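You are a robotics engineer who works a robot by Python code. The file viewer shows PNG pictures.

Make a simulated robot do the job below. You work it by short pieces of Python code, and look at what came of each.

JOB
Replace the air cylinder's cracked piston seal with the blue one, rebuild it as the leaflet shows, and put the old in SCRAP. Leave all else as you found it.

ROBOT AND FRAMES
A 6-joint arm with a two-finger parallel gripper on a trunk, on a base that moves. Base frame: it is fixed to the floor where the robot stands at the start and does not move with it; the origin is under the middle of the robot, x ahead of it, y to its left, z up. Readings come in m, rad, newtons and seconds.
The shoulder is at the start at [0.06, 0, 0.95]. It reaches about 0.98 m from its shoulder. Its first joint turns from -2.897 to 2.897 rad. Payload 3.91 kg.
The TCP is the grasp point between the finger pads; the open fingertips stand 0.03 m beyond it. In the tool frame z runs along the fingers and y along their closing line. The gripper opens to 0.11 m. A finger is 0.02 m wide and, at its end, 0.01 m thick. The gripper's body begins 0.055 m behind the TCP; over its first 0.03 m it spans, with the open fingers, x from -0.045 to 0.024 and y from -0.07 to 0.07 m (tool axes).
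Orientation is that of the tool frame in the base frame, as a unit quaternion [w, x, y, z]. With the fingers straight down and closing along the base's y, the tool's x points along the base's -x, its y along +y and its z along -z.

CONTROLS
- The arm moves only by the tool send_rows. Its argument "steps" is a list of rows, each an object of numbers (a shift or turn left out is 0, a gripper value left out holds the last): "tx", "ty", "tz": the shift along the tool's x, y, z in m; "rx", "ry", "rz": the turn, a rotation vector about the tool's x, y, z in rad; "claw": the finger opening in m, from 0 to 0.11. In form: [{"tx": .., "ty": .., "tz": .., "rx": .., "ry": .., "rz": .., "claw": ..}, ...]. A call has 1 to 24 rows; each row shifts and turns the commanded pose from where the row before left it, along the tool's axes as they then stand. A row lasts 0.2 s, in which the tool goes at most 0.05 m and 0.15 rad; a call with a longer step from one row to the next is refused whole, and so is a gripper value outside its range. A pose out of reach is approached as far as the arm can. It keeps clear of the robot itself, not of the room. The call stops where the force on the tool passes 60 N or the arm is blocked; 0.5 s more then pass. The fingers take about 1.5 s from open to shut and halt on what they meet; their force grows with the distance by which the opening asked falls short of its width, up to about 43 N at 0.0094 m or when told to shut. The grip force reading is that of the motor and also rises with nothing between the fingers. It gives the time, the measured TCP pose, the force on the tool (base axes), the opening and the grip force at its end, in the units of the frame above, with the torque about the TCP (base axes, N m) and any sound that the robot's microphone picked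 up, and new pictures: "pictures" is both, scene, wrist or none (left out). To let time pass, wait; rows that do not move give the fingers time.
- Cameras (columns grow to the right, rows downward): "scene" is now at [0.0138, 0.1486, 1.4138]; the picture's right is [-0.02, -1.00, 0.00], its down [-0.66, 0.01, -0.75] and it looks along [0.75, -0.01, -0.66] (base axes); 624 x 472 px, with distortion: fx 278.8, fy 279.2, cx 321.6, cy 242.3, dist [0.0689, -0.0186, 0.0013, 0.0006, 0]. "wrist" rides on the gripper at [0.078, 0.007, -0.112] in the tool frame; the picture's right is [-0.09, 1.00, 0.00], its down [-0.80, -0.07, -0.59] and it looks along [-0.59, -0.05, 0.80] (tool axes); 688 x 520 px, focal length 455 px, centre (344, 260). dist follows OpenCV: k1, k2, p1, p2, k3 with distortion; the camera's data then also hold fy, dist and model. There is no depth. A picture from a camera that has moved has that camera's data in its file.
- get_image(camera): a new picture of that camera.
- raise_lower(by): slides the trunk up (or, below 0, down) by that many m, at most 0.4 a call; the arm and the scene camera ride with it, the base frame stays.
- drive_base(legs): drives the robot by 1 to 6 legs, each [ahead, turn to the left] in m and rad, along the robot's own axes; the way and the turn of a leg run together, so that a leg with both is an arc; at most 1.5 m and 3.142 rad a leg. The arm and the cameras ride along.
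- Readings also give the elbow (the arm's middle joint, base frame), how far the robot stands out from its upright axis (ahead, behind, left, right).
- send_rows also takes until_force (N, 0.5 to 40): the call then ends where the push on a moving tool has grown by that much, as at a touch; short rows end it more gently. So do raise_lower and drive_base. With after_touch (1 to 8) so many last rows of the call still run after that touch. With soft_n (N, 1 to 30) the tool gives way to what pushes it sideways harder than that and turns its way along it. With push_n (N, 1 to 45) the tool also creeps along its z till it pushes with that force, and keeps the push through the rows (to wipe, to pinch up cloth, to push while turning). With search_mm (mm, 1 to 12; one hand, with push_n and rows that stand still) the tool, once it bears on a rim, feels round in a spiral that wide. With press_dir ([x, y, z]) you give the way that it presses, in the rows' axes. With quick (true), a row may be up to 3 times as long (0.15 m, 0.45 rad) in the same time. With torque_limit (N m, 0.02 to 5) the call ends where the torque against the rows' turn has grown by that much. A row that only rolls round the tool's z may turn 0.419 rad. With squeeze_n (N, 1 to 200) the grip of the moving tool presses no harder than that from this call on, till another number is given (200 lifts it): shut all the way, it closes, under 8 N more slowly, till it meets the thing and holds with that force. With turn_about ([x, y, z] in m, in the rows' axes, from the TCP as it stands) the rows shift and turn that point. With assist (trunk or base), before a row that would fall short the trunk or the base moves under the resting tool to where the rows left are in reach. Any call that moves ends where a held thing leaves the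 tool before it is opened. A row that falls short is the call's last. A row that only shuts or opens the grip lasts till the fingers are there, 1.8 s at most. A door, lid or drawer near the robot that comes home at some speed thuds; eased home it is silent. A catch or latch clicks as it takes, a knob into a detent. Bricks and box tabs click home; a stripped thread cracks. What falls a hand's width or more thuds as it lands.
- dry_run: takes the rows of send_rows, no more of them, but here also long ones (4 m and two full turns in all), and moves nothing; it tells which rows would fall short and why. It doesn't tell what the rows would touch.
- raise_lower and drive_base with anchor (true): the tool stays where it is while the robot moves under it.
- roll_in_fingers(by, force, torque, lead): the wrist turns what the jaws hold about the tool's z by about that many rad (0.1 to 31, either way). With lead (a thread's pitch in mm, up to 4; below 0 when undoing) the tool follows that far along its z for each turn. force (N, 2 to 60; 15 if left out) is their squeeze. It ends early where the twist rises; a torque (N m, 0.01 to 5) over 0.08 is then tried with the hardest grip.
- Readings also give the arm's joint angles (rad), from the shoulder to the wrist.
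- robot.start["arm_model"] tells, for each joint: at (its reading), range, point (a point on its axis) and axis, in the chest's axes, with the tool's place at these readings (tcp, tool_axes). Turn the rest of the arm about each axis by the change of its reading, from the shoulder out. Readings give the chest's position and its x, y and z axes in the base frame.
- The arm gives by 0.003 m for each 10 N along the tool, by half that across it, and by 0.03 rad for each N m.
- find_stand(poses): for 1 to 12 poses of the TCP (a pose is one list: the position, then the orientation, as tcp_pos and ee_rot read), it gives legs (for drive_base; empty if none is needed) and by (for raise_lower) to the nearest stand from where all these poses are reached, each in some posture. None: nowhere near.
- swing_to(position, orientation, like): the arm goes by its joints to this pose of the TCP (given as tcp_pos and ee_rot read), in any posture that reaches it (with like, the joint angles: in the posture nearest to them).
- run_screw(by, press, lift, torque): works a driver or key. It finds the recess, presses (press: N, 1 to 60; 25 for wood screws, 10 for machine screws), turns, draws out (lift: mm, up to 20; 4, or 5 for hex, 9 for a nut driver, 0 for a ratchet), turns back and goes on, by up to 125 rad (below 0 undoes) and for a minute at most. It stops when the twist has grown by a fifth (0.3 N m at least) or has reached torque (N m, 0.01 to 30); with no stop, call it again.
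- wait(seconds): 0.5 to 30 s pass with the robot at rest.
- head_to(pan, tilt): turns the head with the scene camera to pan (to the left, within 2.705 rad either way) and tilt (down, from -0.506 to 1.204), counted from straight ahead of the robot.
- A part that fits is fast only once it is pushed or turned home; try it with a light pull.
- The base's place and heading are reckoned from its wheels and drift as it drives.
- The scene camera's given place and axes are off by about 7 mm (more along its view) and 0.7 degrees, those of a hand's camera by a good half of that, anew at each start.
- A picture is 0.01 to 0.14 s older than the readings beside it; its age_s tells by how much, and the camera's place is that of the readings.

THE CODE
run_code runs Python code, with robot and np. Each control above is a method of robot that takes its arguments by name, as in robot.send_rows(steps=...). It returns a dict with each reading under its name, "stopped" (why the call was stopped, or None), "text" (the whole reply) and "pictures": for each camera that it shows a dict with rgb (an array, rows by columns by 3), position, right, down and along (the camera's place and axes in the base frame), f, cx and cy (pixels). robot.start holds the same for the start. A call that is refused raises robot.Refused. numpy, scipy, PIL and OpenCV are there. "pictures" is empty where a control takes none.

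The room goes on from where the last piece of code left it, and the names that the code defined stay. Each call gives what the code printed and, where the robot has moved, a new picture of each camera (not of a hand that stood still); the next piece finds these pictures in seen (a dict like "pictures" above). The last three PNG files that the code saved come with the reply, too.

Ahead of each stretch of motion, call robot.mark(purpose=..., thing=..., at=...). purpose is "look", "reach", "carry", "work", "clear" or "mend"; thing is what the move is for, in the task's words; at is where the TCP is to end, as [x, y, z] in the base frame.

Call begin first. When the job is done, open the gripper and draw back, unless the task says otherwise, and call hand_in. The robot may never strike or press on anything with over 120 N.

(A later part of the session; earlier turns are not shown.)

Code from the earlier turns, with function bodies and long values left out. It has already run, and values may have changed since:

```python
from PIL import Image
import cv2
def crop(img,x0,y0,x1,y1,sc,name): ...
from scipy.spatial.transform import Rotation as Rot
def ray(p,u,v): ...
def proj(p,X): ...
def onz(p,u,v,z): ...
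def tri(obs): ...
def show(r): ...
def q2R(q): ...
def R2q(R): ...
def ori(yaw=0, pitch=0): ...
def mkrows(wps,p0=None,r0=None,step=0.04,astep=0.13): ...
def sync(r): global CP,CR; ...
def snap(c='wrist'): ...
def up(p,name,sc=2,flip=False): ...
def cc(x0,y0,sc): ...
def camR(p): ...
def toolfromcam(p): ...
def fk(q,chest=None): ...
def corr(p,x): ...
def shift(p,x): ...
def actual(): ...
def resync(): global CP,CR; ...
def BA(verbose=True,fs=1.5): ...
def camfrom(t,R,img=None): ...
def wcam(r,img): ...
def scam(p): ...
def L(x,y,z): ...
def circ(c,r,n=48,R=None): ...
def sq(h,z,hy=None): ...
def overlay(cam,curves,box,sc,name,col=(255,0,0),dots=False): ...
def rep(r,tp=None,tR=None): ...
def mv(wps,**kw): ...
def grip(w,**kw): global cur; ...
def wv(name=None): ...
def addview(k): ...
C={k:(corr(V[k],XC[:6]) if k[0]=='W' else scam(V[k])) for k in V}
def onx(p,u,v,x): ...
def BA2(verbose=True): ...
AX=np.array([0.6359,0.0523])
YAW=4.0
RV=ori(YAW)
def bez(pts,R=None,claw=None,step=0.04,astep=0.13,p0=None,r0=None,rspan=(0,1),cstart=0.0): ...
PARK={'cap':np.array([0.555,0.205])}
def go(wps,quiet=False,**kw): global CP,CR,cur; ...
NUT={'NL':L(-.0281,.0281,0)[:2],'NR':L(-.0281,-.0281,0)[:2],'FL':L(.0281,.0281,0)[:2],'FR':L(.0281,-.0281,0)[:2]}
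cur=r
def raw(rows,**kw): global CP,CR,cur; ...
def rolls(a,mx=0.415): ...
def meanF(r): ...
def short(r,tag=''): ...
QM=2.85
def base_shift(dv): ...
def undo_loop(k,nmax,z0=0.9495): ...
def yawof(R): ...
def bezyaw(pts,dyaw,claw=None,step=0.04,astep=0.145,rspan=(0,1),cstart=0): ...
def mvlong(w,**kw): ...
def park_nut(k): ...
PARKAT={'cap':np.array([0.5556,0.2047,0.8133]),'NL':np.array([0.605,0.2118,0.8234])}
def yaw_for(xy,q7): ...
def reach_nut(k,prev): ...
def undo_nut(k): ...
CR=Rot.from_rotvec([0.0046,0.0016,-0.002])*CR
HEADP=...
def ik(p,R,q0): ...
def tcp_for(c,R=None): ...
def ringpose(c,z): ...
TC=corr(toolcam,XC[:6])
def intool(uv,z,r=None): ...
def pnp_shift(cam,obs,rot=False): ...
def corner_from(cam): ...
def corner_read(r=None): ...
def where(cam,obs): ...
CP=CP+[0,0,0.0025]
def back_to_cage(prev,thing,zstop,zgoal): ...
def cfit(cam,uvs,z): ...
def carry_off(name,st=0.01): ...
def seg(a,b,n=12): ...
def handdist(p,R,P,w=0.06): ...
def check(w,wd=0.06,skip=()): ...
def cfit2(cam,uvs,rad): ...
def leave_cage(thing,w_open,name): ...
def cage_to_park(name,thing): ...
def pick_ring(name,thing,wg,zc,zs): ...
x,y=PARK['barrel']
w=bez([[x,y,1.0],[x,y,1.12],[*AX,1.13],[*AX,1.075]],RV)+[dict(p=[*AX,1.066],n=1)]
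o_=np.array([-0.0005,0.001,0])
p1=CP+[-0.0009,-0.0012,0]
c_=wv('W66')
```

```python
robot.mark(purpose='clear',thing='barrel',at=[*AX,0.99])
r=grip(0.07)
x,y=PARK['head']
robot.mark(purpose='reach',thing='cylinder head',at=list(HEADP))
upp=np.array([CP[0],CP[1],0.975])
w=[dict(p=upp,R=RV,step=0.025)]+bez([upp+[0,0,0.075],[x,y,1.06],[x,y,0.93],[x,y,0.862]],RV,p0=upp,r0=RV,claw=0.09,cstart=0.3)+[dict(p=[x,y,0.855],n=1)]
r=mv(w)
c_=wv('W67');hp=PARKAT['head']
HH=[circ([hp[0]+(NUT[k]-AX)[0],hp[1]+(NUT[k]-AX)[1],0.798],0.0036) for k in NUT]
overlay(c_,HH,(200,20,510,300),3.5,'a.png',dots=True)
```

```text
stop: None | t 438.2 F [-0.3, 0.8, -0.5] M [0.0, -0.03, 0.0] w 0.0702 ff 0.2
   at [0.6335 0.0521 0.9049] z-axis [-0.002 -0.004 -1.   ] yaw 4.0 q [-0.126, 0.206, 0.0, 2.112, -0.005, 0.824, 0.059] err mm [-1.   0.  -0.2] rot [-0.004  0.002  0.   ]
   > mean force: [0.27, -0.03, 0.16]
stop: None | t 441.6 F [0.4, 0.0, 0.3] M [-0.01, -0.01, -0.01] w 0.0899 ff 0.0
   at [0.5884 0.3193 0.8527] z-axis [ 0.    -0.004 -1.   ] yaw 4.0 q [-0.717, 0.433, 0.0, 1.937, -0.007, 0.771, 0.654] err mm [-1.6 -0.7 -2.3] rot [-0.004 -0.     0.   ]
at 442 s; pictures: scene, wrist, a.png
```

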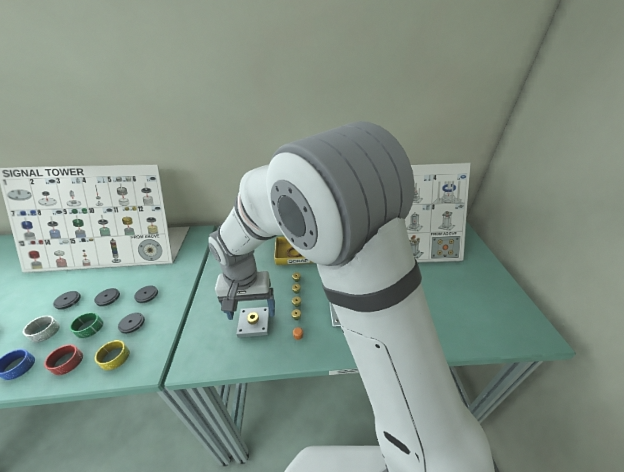

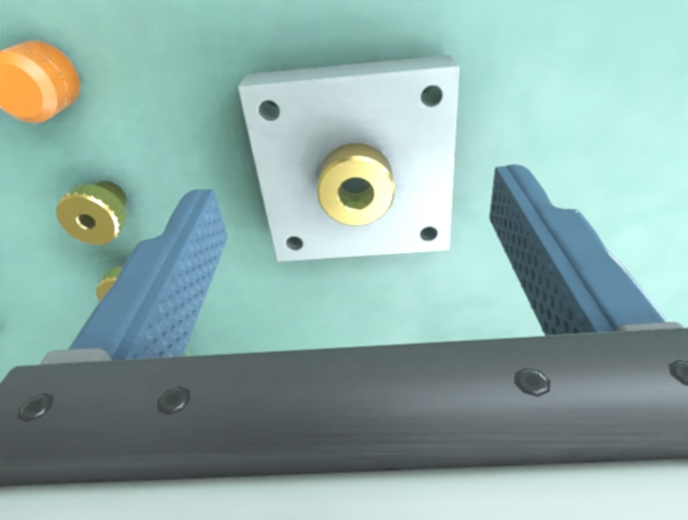

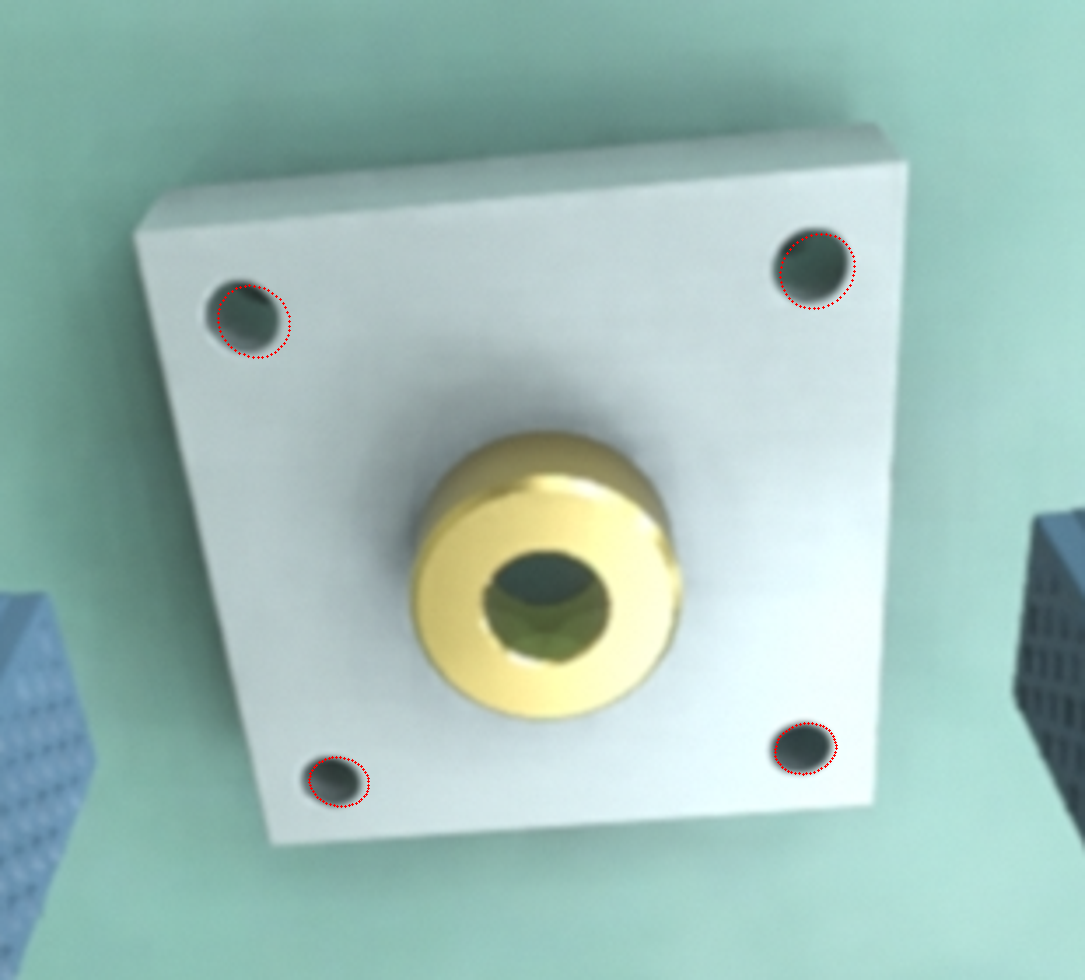

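```python
CR=Rot.from_rotvec([-0.0035,0.001,0])*CR;CP=CP+[-0.001,-0.0002,-0.0003]
r=mv([dict(p=[hp[0]-0.0003,hp[1]-0.0004,0.829],R=RV,claw=0.086,step=0.013),dict(p=[hp[0]-0.0003,hp[1]-0.0004,0.817],step=0.005)])
r=grip(0.063)
c_=wv('W68')
robot.mark(purpose='carry',thing='cylinder head',at=[*AX,0.924])
x,y=CP[:2]
w=bez([[x,y,0.95],[x,y,1.06],[*AX,1.08],[*AX,1.008]],RV)+[dict(p=[*AX,0.999],n=1)]
r=mv(w)
c_=wv('W69')
def holes(img):
    """centres of the head's four holes (dark blobs near their former places)"""
    g=cv2.cvtColor(img,cv2.COLOR_RGB2GRAY).astype(float);out=[]
    for u,v in[(248,146),(448,129),(283,296),(442,285)]:
        a_=g[v-20:v+20,u-22:u+22];m=a_<(np.median(a_)*0.62+a_.min()*0.38)
        from scipy import ndimage as ni
        m=ni.binary_fill_holes(m);lab,n=ni.label(m);k=lab[20,22] or np.argmax(np.bincount(lab.ravel())[1:])+1
        yy,xx=np.nonzero(lab==k);out.append((xx.mean()+u-22+.5,yy.mean()+v-20+.5))
    return np.round(out,1)
print(holes(C['W22']['rgb']).tolist(),holes(C['W68']['rgb']).tolist())
overlay(c_,[circ([*NUT[k],0.922],0.0018) for k in NUT]+[circ([*AX,0.9535],0.0045)],(190,0,520,330),3.2,'a.png',dots=True)
```

```text
stop: None | t 442.8 F [-0.6, 0.2, 0.4] M [-0.03, 0.05, 0.01] w 0.0861 ff 0.0
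   at [0.5893 0.3193 0.8159] z-axis [ 0.002  0.004 -1.   ] yaw 4.0 q [-0.712, 0.497, 0.0, 1.962, 0.003, 0.679, 0.641] err mm [-1.  -1.1 -1.1] rot [ 0.004 -0.002  0.   ]
stop: None | t 443.6 F [0.1, 1.1, 0.0] M [0.0, -0.03, -0.01] w 0.0736 ff 43.3
   at [0.5906 0.3208 0.8154] z-axis [ 0.004  0.004 -1.   ] yaw 4.0 q [-0.714, 0.497, 0.0, 1.96, 0.003, 0.681, 0.642] err mm [ 0.3  0.4 -1.6] rot [ 0.004 -0.004  0.   ]
   > mean force: [0.3, 0.45, 0.62]
stop: None | t 446.7 F [0.6, 0.7, -2.7] M [0.03, 0.0, 0.02] w 0.0735 ff 42.8
   at [0.6374 0.0507 0.9949] z-axis [ 0.002  0.004 -1.   ] yaw 4.0 q [-0.122, 0.093, 0.0, 1.974, 0.003, 1.073, 0.051] err mm [ 1.5 -1.6 -4.1] rot [ 0.004 -0.002  0.   ]
[[248.8, 146.1], [448.5, 129.0], [282.8, 295.6], [441.5, 285.3]] [[247.8, 148.8], [449.7, 131.4], [282.3, 299.3], [442.3, 288.6]]
at 447 s; pictures: scene, wrist, a.png
```

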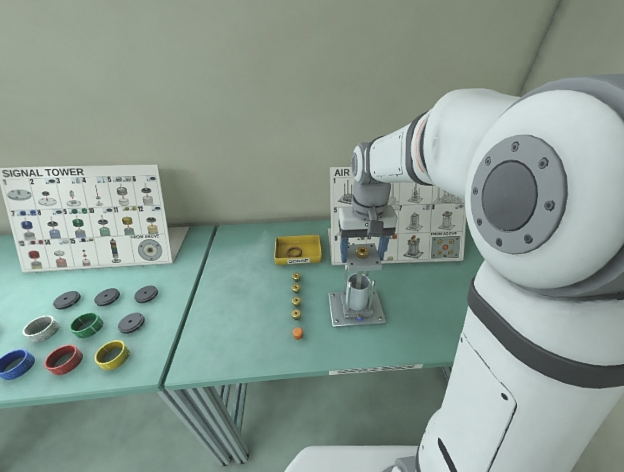

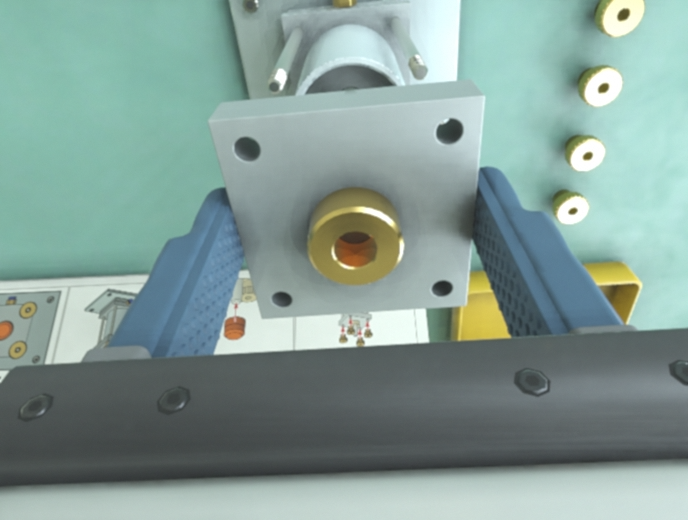

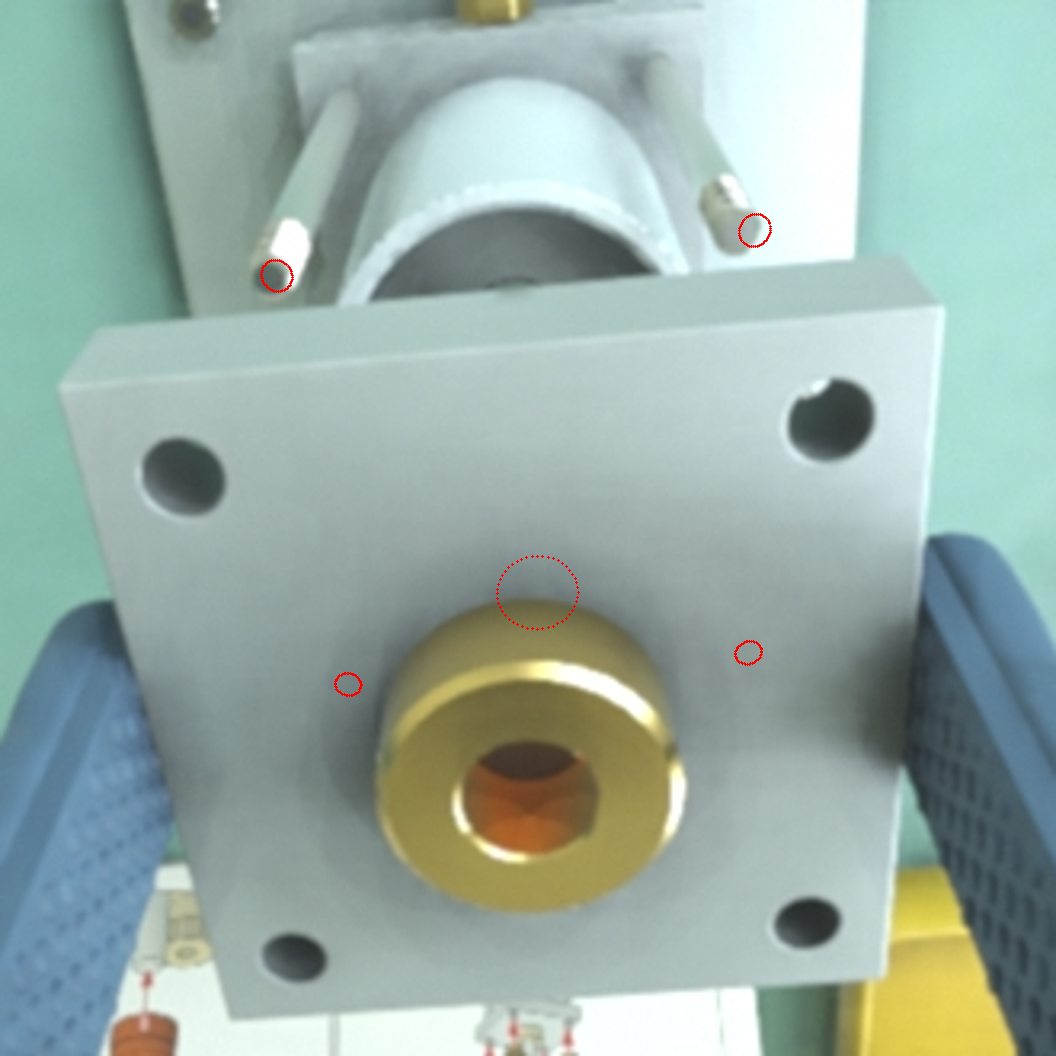

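```python
robot.mark(purpose='work',thing='cylinder head',at=[*AX,0.9225])
r=mv([dict(p=[AX[0]-0.0004,AX[1],0.984],step=0.002),dict(p=[AX[0]-0.0004,AX[1],0.9595],step=0.004)],until_force=5)
c_=wv('W70');overlay(c_,[circ([*NUT[k],0.922],0.0018) for k in NUT]+[circ([*AX,0.9535],0.0045)],(190,0,520,330),3.2,'a.png',dots=True)
overlay(C['W21'],[circ([*NUT[k],0.922],0.0018) for k in NUT]+[circ([*AX,0.9535],0.0045)],(190,0,520,330),3.2,'b.png',dots=True)
```

```text
stop: None | t 450.1 F [1.1, -0.1, -2.7] M [-0.03, 0.06, -0.02] w 0.0735 ff 43.3
   at [0.6356 0.0526 0.9577] z-axis [ 0.004  0.004 -1.   ] yaw 4.0 q [-0.122, 0.134, 0.0, 2.037, 0.005, 0.969, 0.052] err mm [ 0.1  0.3 -1.8] rot [ 0.004 -0.004  0.   ]
at 450 s; pictures: scene, wrist, a.png, b.png
```

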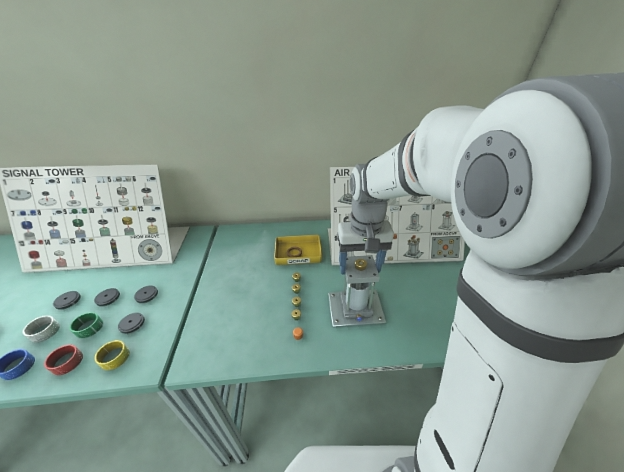

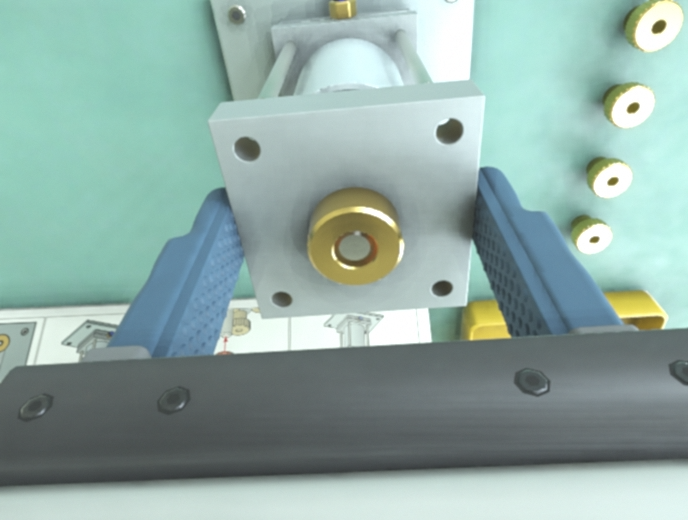

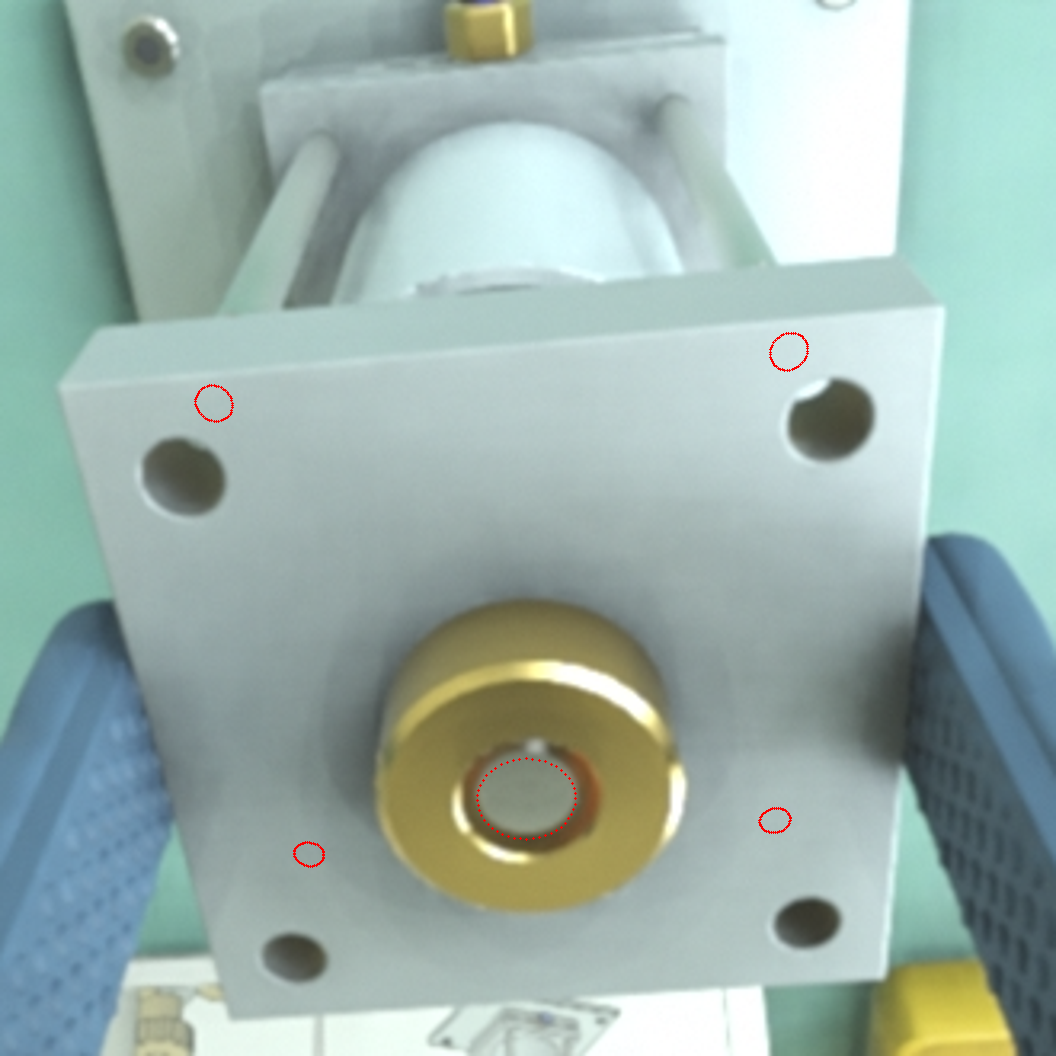

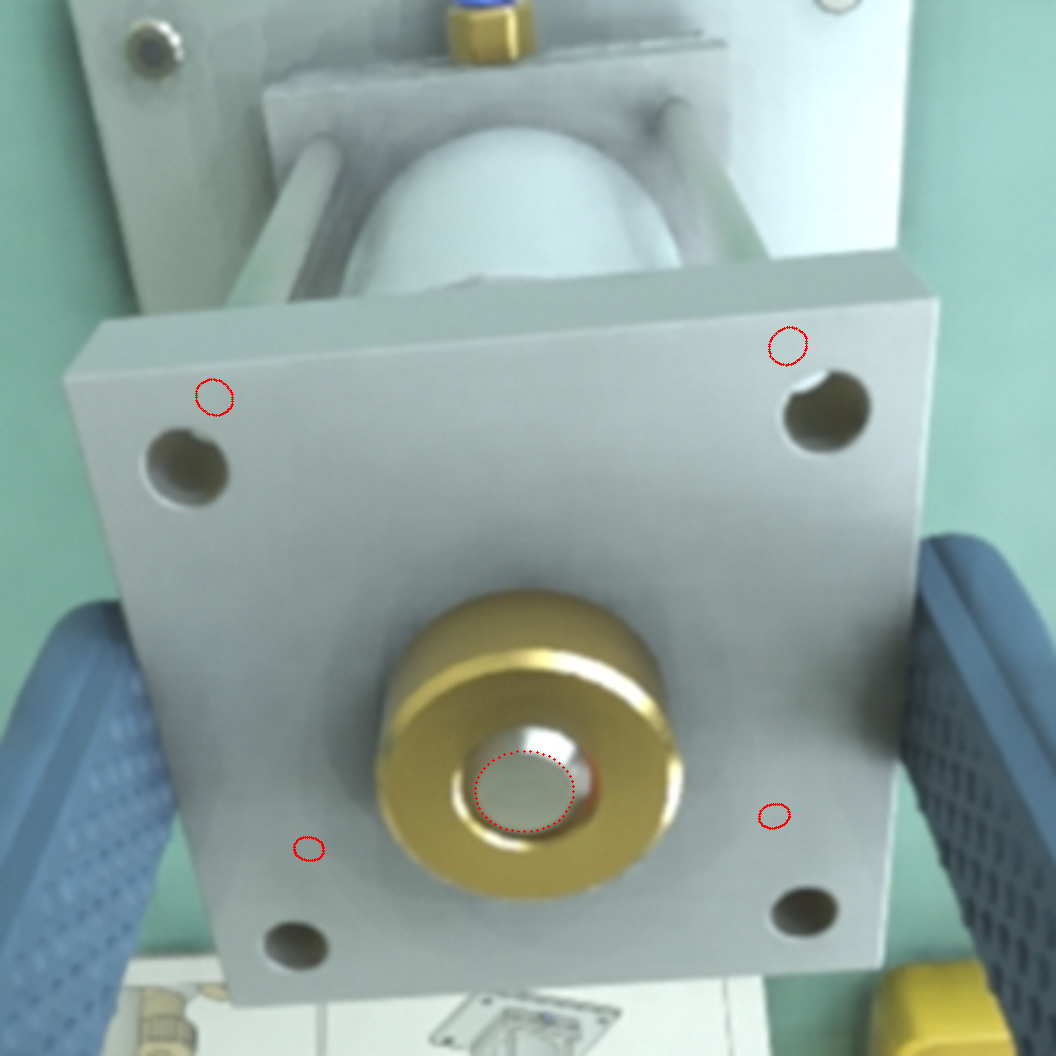

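```python
r=mv([dict(p=[CP[0],CP[1],0.947],step=0.002),dict(p=[CP[0],CP[1],0.931],step=0.004),dict(p=[CP[0],CP[1],0.919],step=0.002)],until_force=9)
c_=wv('W71');overlay(c_,[circ([*NUT[k],0.922],0.0018) for k in NUT]+[circ([*AX,0.9535],0.0045)],(170,60,540,360),3,'a.png',dots=True);crop(snap('scene')['rgb'],320,245,400,335,12,'b.png')
```

```text
stop: stopped in row 17: the force on the tool changed by as much as was asked; the commanded pose now lies on the row's line, as far along as the tool got | t 454.2 F [-0.2, -1.5, -2.4] M [0.0, -0.04, 0.01] w 0.0735 ff 42.8
   at [0.636  0.0512 0.9211] z-axis [ 0.004  0.004 -1.   ] yaw 4.0 q [-0.122, 0.183, 0.0, 2.087, 0.005, 0.869, 0.051] err mm [ 0.5 -1.1  2.1] rot [ 0.004 -0.004  0.   ]
at 454 s; pictures: scene, wrist, a.png, b.png
```

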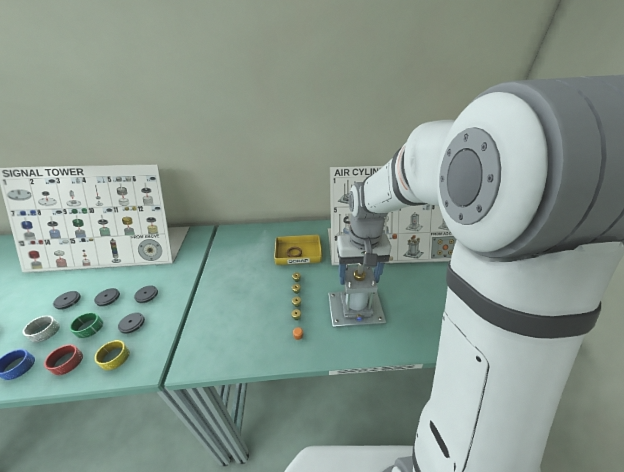

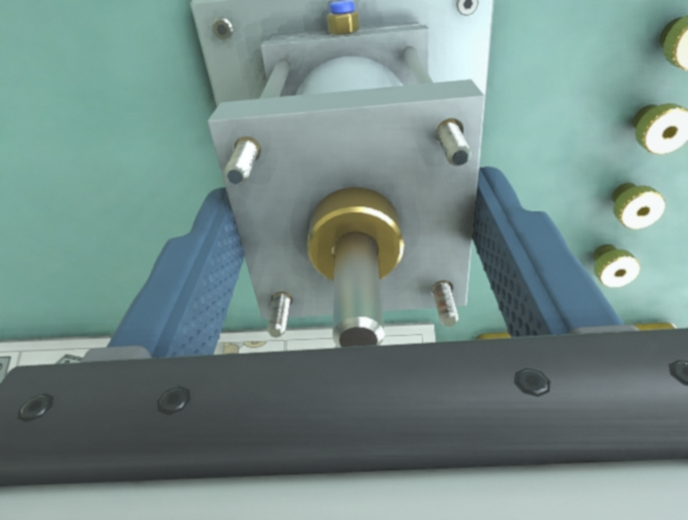

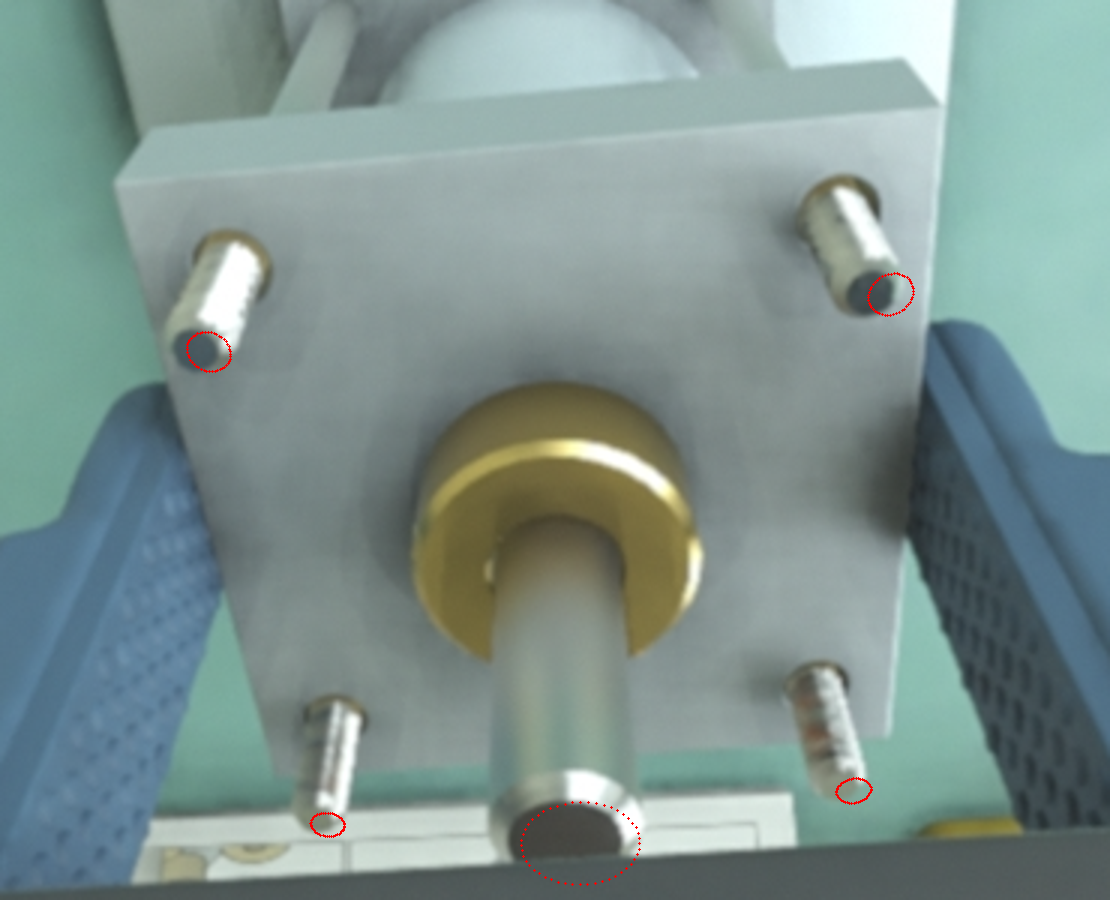

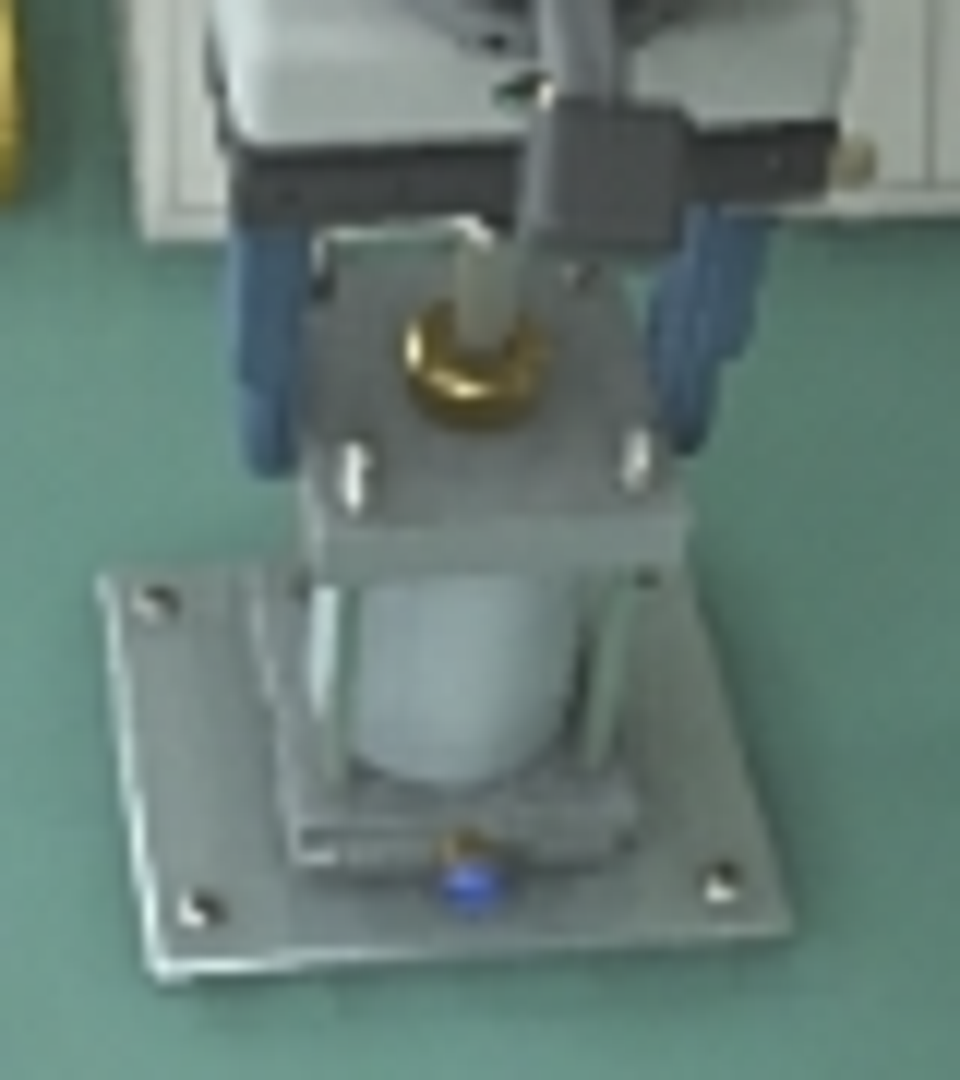

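```python
CR=Rot.from_rotvec([0.002,-0.002,0])*CR
robot.mark(purpose='clear',thing='cylinder head',at=[*AX,0.99])
r=grip(0.086)
def goto_parked(k,thing,zs=0.853,w=0.04):
    pp=PARKAT[k];x,y=pp[:2]
    robot.mark(purpose='reach',thing=thing,at=list(pp))
    upp=np.array([CP[0],CP[1],0.992])
    dy=YAW-yawof(CR)
    if abs(dy)<3:
        ww=[dict(p=upp,R=RV,step=0.025)]+bez([upp+[0,0,0.05],[x,y,1.04],[x,y,0.92],[x,y,zs+0.007]],RV,p0=upp,r0=RV,claw=w,cstart=0.2)+[dict(p=[x,y,zs],n=1)]
        return mv(ww)
    r=go([dict(p=upp,step=0.025)])
    return mvlong(bezyaw([upp+[0,0,0.05],[x,y,1.04],[x,y,0.92],[x,y,zs+0.007]],dy,claw=w,cstart=0.2)+[dict(p=[x,y,zs],R=RV,n=1)])
goto_parked('NL','thumb nut')
c_=wv('W72');overlay(c_,[circ([*PARKAT[k][:2],0.8015],rr) for k in('NL','NR','FL','FR') for rr in(0.0033,0.0115)],(260,20,460,320),3.5,'a.png',dots=True)
```

```text
stop: None | t 454.9 F [-0.7, -0.4, -0.3] M [-0.02, -0.03, -0.04] w 0.0864 ff 0.2
   at [0.6361 0.0512 0.9209] z-axis [ 0.004  0.004 -1.   ] yaw 4.0 q [-0.122, 0.183, 0.0, 2.087, 0.005, 0.867, 0.051] err mm [ 0.6 -1.1 -0.2] rot [ 0.002 -0.002  0.   ]
   > mean force: [0.04, 0.22, -0.88]
stop: None | t 457.7 F [0.7, -1.2, 0.0] M [0.0, -0.01, -0.03] w 0.0404 ff 0.0
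   at [0.6041 0.2094 0.8524] z-axis [ 0.004 -0.004 -1.   ] yaw 4.0 q [-0.503, 0.337, 0.0, 2.1, -0.007, 0.705, 0.44] err mm [-0.9 -2.4 -0.6] rot [-0.004 -0.004  0.   ]
at 458 s; pictures: scene, wrist, a.png
```

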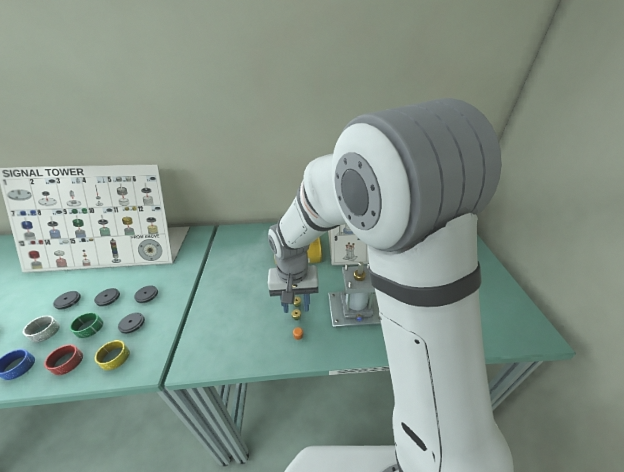

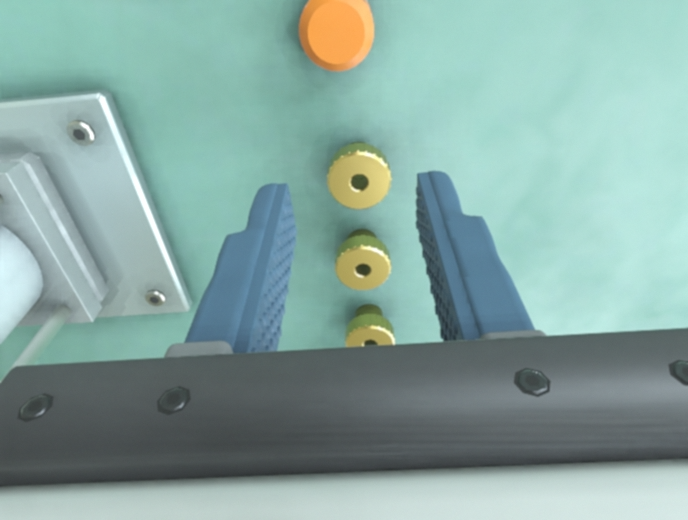

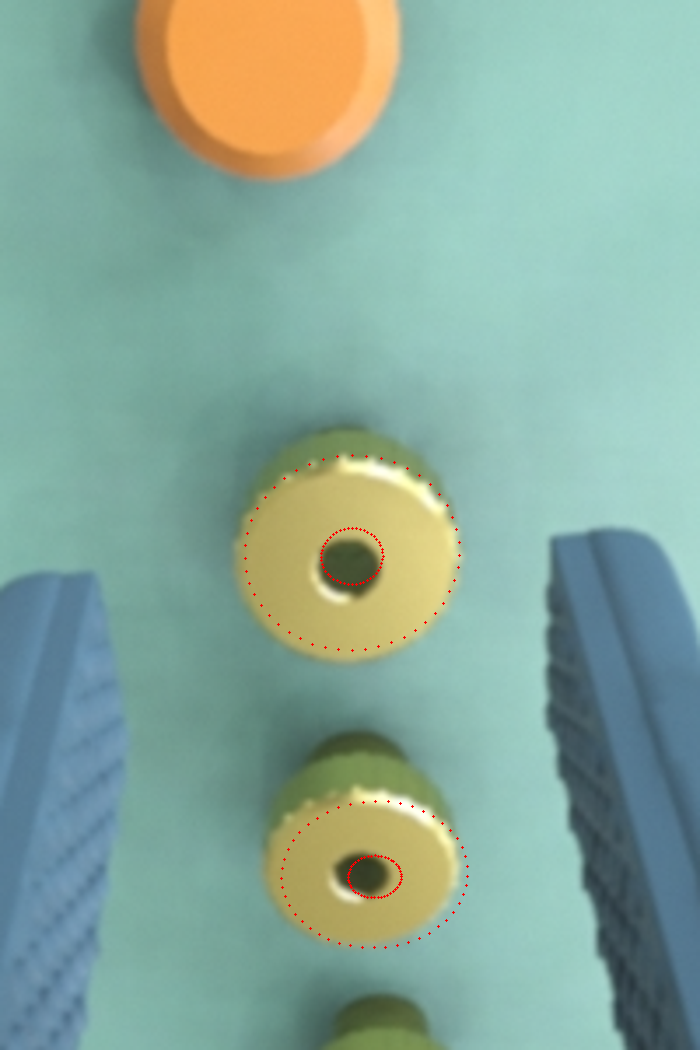

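```python
def nut_inhand(img,guess=(354.5,217)):
    """top-face centre of the held nut, from its hole"""
    from scipy import ndimage as ni
    u,v=int(guess[0]),int(guess[1]);g=img[v-18:v+18,u-18:u+18].astype(float).sum(2)
    m=g<(0.55*np.median(g)+0.45*g.min());lab,n=ni.label(ni.binary_fill_holes(m));k=lab[18,18] or 1
    yy,xx=np.nonzero(lab==k);return np.array([xx.mean()+u-18+.5,yy.mean()+v-18+.5])
print('on-axis px',[proj(TC,[0,0,z])[0] for z in(0.020,0.0215,0.023)])
print('seen when parked',[nut_inhand(C[k]['rgb']) for k in('W10','W13','W15','W18')])
def pick_nut(k,uv,stud):
    P=onz(wcam(cur,None),*uv,0.8015);print('nut at',P,'noted',PARKAT[k])
    r=mv([dict(p=[P[0],P[1],0.833],R=RV,step=0.01,claw=0.034),dict(p=[P[0],P[1],0.8228],step=0.005)])
    r=grip(0.017)
    c_=wv();print('in hand px',nut_inhand(c_['rgb']));crop(c_['rgb'],290,150,420,270,6,'b.png')
    nx,ny=NUT[stud];x,y=CP[:2]
    robot.mark(purpose='carry',thing='thumb nut',at=[nx,ny,0.954])
    yw=yaw_for([nx,ny],-QM)
    w=bezyaw([[x,y,0.98],[x,y,1.07],[nx,ny,1.08],[nx,ny,0.985]],yw-yawof(CR),rspan=(0.05,1))
    w+=[dict(p=[nx,ny,0.9725],step=0.005)]
    r=mvlong(w)
pick_nut('NL',(358.9,183.1),'NL')
c_=wv('W73');overlay(c_,[circ([*NUT[k],0.922],0.0018) for k in NUT]+[circ([*AX,0.9535],0.0045)],(280,0,580,270),3.7,'a.png',dots=True)
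```

```text
on-axis px [array([354.8765, 220.7742]), array([354.811 , 218.3371]), array([354.7465, 215.9396])]
seen when parked [array([357.5985, 218.2883]), array([355.2036, 219.3   ]), array([353.8662, 216.3503]), array([354.9966, 215.7138])]
nut at [0.6067 0.2111 0.8015] noted [0.605  0.2118 0.8234]
stop: None | t 459.2 F [-0.1, -0.5, 0.4] M [0.01, 0.01, 0.0] w 0.0345 ff 0.1
   at [0.6059 0.2097 0.8235] z-axis [ 0.002 -0.004 -1.   ] yaw 4.0 q [-0.501, 0.396, 0.0, 2.108, -0.007, 0.637, 0.438] err mm [-0.8 -1.4  0.7] rot [-0.004 -0.002  0.   ]
stop: None | t 460.1 F [-0.2, 0.7, 0.9] M [0.0, 0.03, -0.01] w 0.023 ff 25.1
   at [0.606  0.2096 0.8232] z-axis [ 0.002 -0.004 -1.   ] yaw 4.0 q [-0.501, 0.398, 0.0, 2.108, -0.007, 0.637, 0.438] err mm [-0.7 -1.5  0.4] rot [-0.004 -0.002  0.   ]
   > mean force: [-0.16, -0.03, -0.01]
in hand px [354.8069 214.1517]
Traceback (most recent call last):
  File "code93", line 20, in pick_nut
    r=mvlong(w)
  File "code29", line 21, in mvlong
    return mv(w,**kw)
  File "code17", line 12, in mv
    r=go(wps,quiet=True,**kw);rep(r,LOG[-1][0],LOG[-1][1]);return r
  File "code24", line 5, in go
    assert len(rows)<=24,len(rows)
           ^^^^^^^^^^^^^
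AssertionError: 25
at 460 s; pictures: scene, wrist, b.png
```

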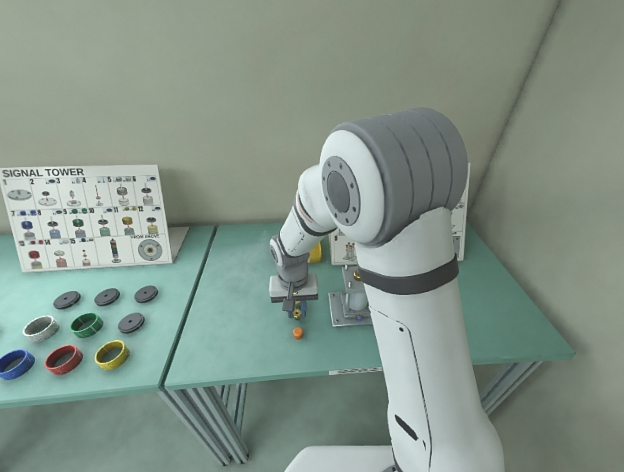

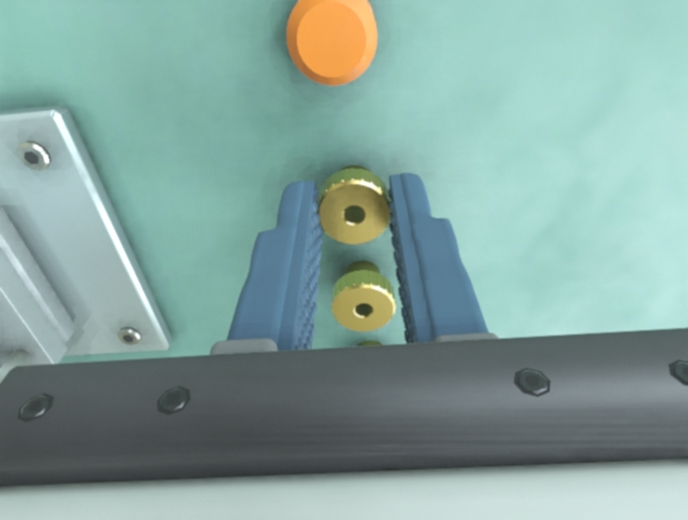

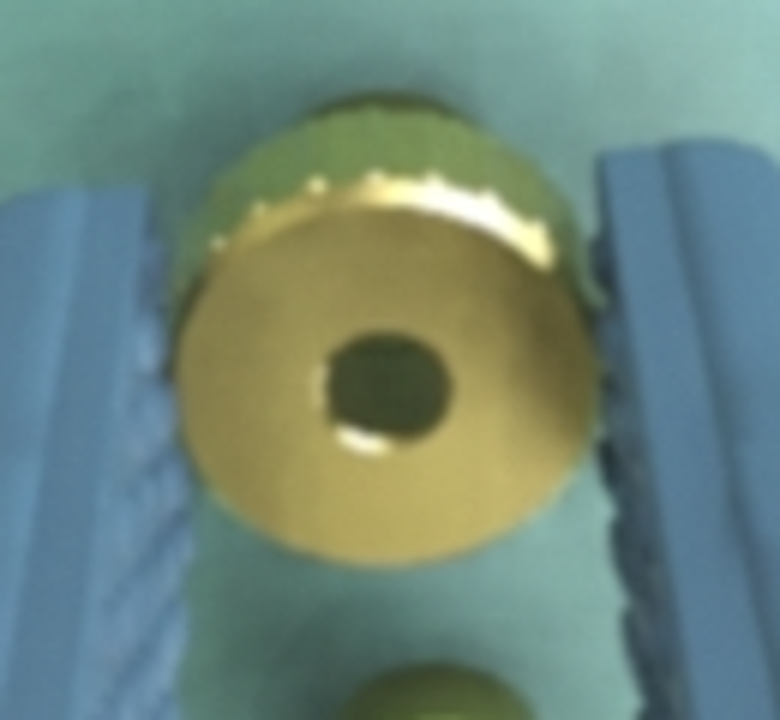

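```python
def carry_nut(stud,px):
    off=np.array([(217.0-px[1])/2.75*0.001,0,0])   # in-hand offset along tool x
    nx,ny=NUT[stud];x,y=CP[:2]
    robot.mark(purpose='carry',thing='thumb nut',at=[nx,ny,0.954])
    yw=yaw_for([nx,ny],-QM)
    tx,ty,_=np.array([nx,ny,0])-ori(yw).apply(off)
    w=bezyaw([[x,y,0.98],[x,y,1.07],[tx,ty,1.08],[tx,ty,0.981]],yw-yawof(CR),rspan=(0.03,1))
    w+=[dict(p=[tx,ty,0.9735],n=1)]
    r=mvlong(w);return off
OFF=carry_nut('NL',(354.8,214.8))
c_=wv('W73');overlay(c_,[circ([*NUT[k],0.922],0.0018) for k in NUT]+[circ([*AX,0.9535],0.0045)],(280,0,580,270),3.7,'a.png',dots=True)
```

```text
stop: None | t 465.2 F [-0.6, 0.0, -0.4] M [0.03, 0.0, 0.0] w 0.023 ff 26.2
   at [0.6065 0.0782 0.975 ] z-axis [-0.002 -0.002 -1.   ] yaw 174.6 q [-0.201, 0.058, 0.0, 2.084, -0.003, 1.004, -2.847] err mm [ 1.4 -0.2  1.5] rot [-0.002  0.002 -0.002]
at 465 s; pictures: scene, wrist, a.png
```

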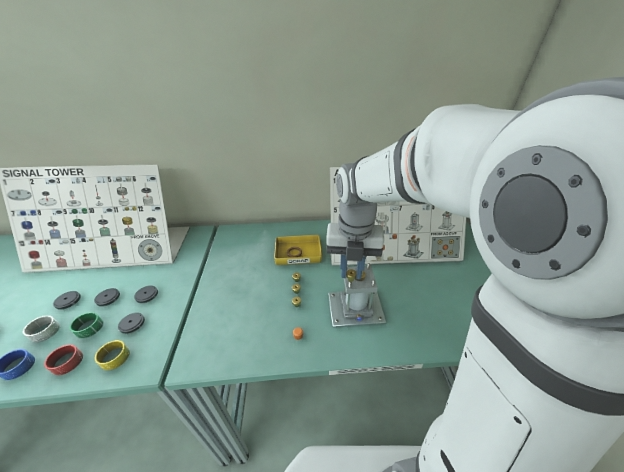

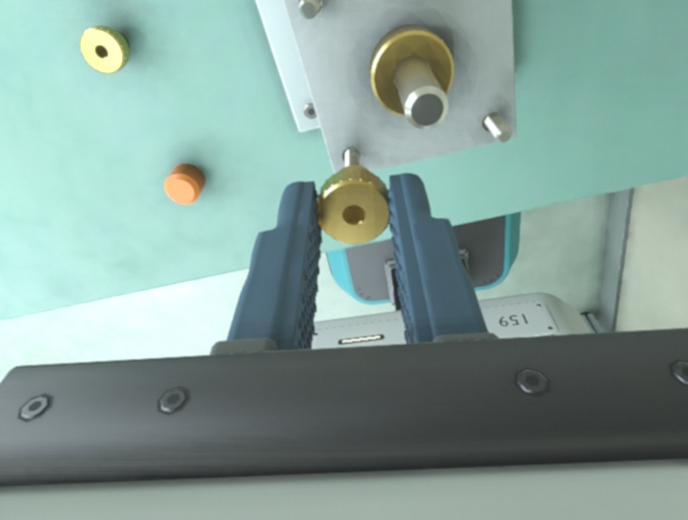

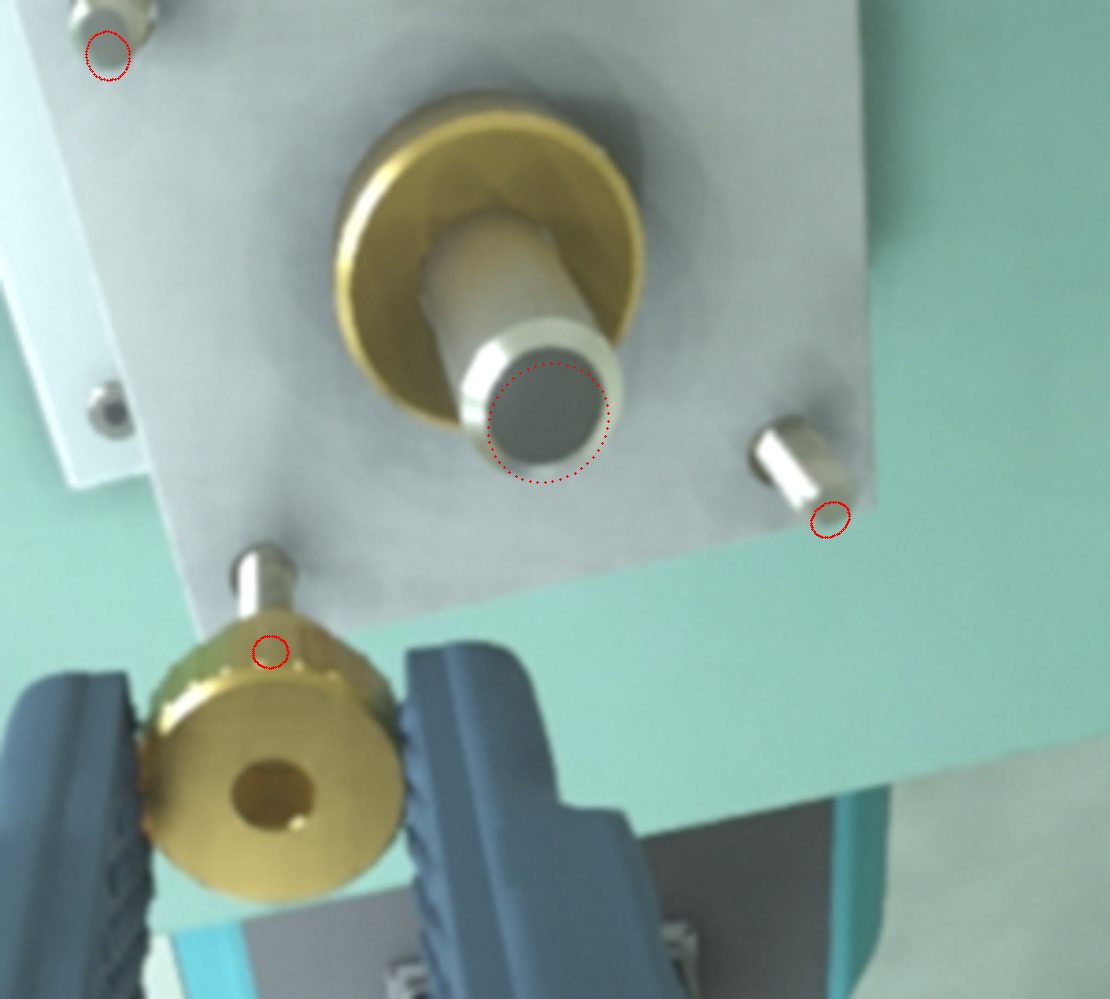

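```python
c_=wv()
Image.fromarray(c_['rgb']).save('a.png')
cv_=[circ([*NUT[k],0.922],0.003) for k in NUT]+[circ([*AX,0.917],0.014)]
overlay(c_,cv_,(200,100,560,400),3,'b.png')
s_=snap('scene');Image.fromarray(s_['rgb']).save('c.png')
```

```text
at 465 s; pictures: a.png, b.png, c.png
```

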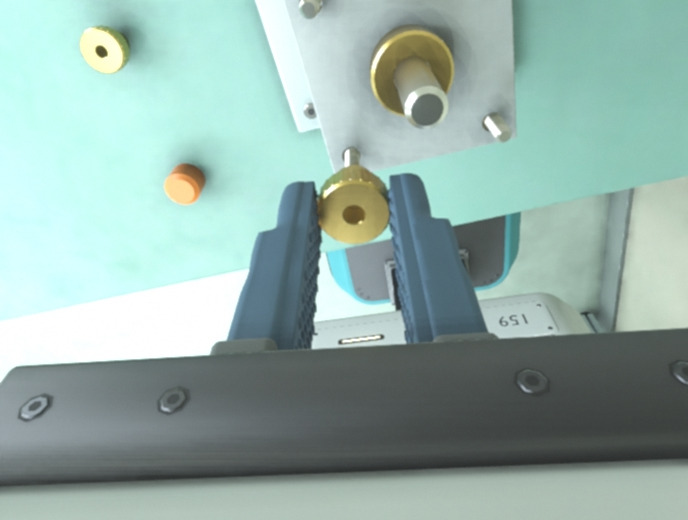

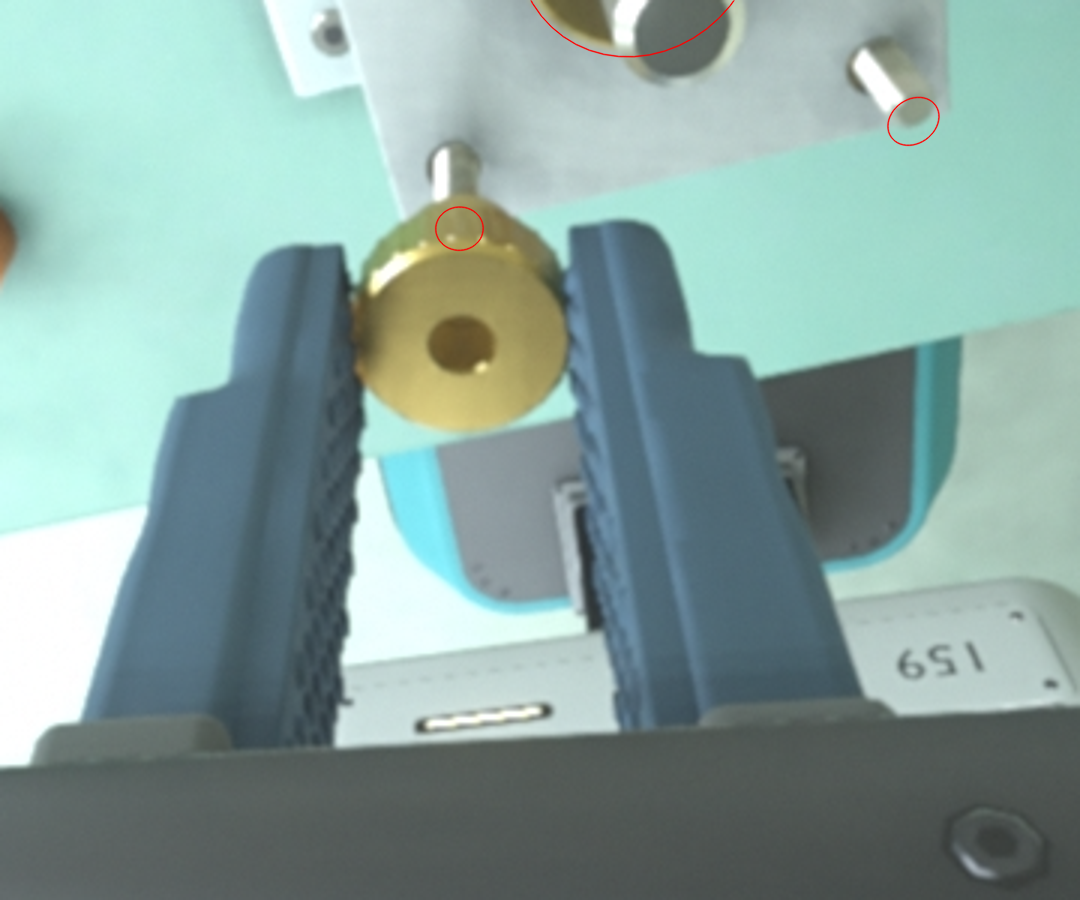

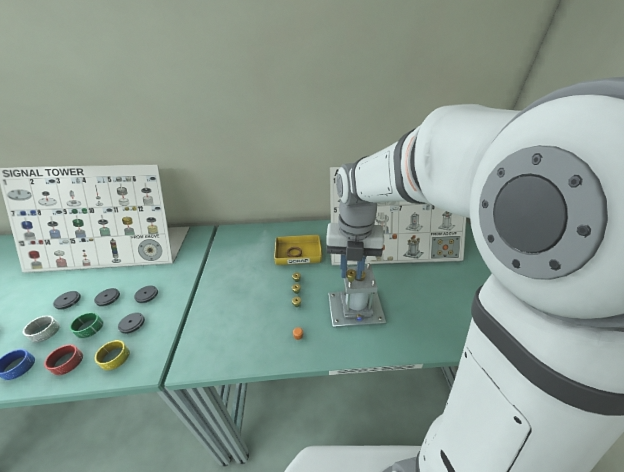

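```python
robot.mark(purpose='carry',thing='thumb nut',at=[*NUT['NL'],0.954])
r=mv([dict(p=[CP[0],CP[1],0.9530],step=0.003)],until_force=4)
c_=wv();crop(c_['rgb'],240,100,480,300,4,'b.png')
```

```text
stop: stopped in row 7: the force on the tool changed by as much as was asked; the commanded pose now lies on the row's line, as far along as the tool got | t 467.5 F [1.1, 0.3, -0.4] M [0.03, -0.03, 0.01] w 0.0229 ff 25.7
   at [0.605  0.0783 0.9535] z-axis [-0.    -0.002 -1.   ] yaw 174.6 q [-0.201, 0.082, 0.0, 2.117, -0.003, 0.944, -2.845] err mm [-0.1 -0.1  0.5] rot [-0.002  0.    -0.002]
at 467 s; pictures: scene, wrist, b.png
```

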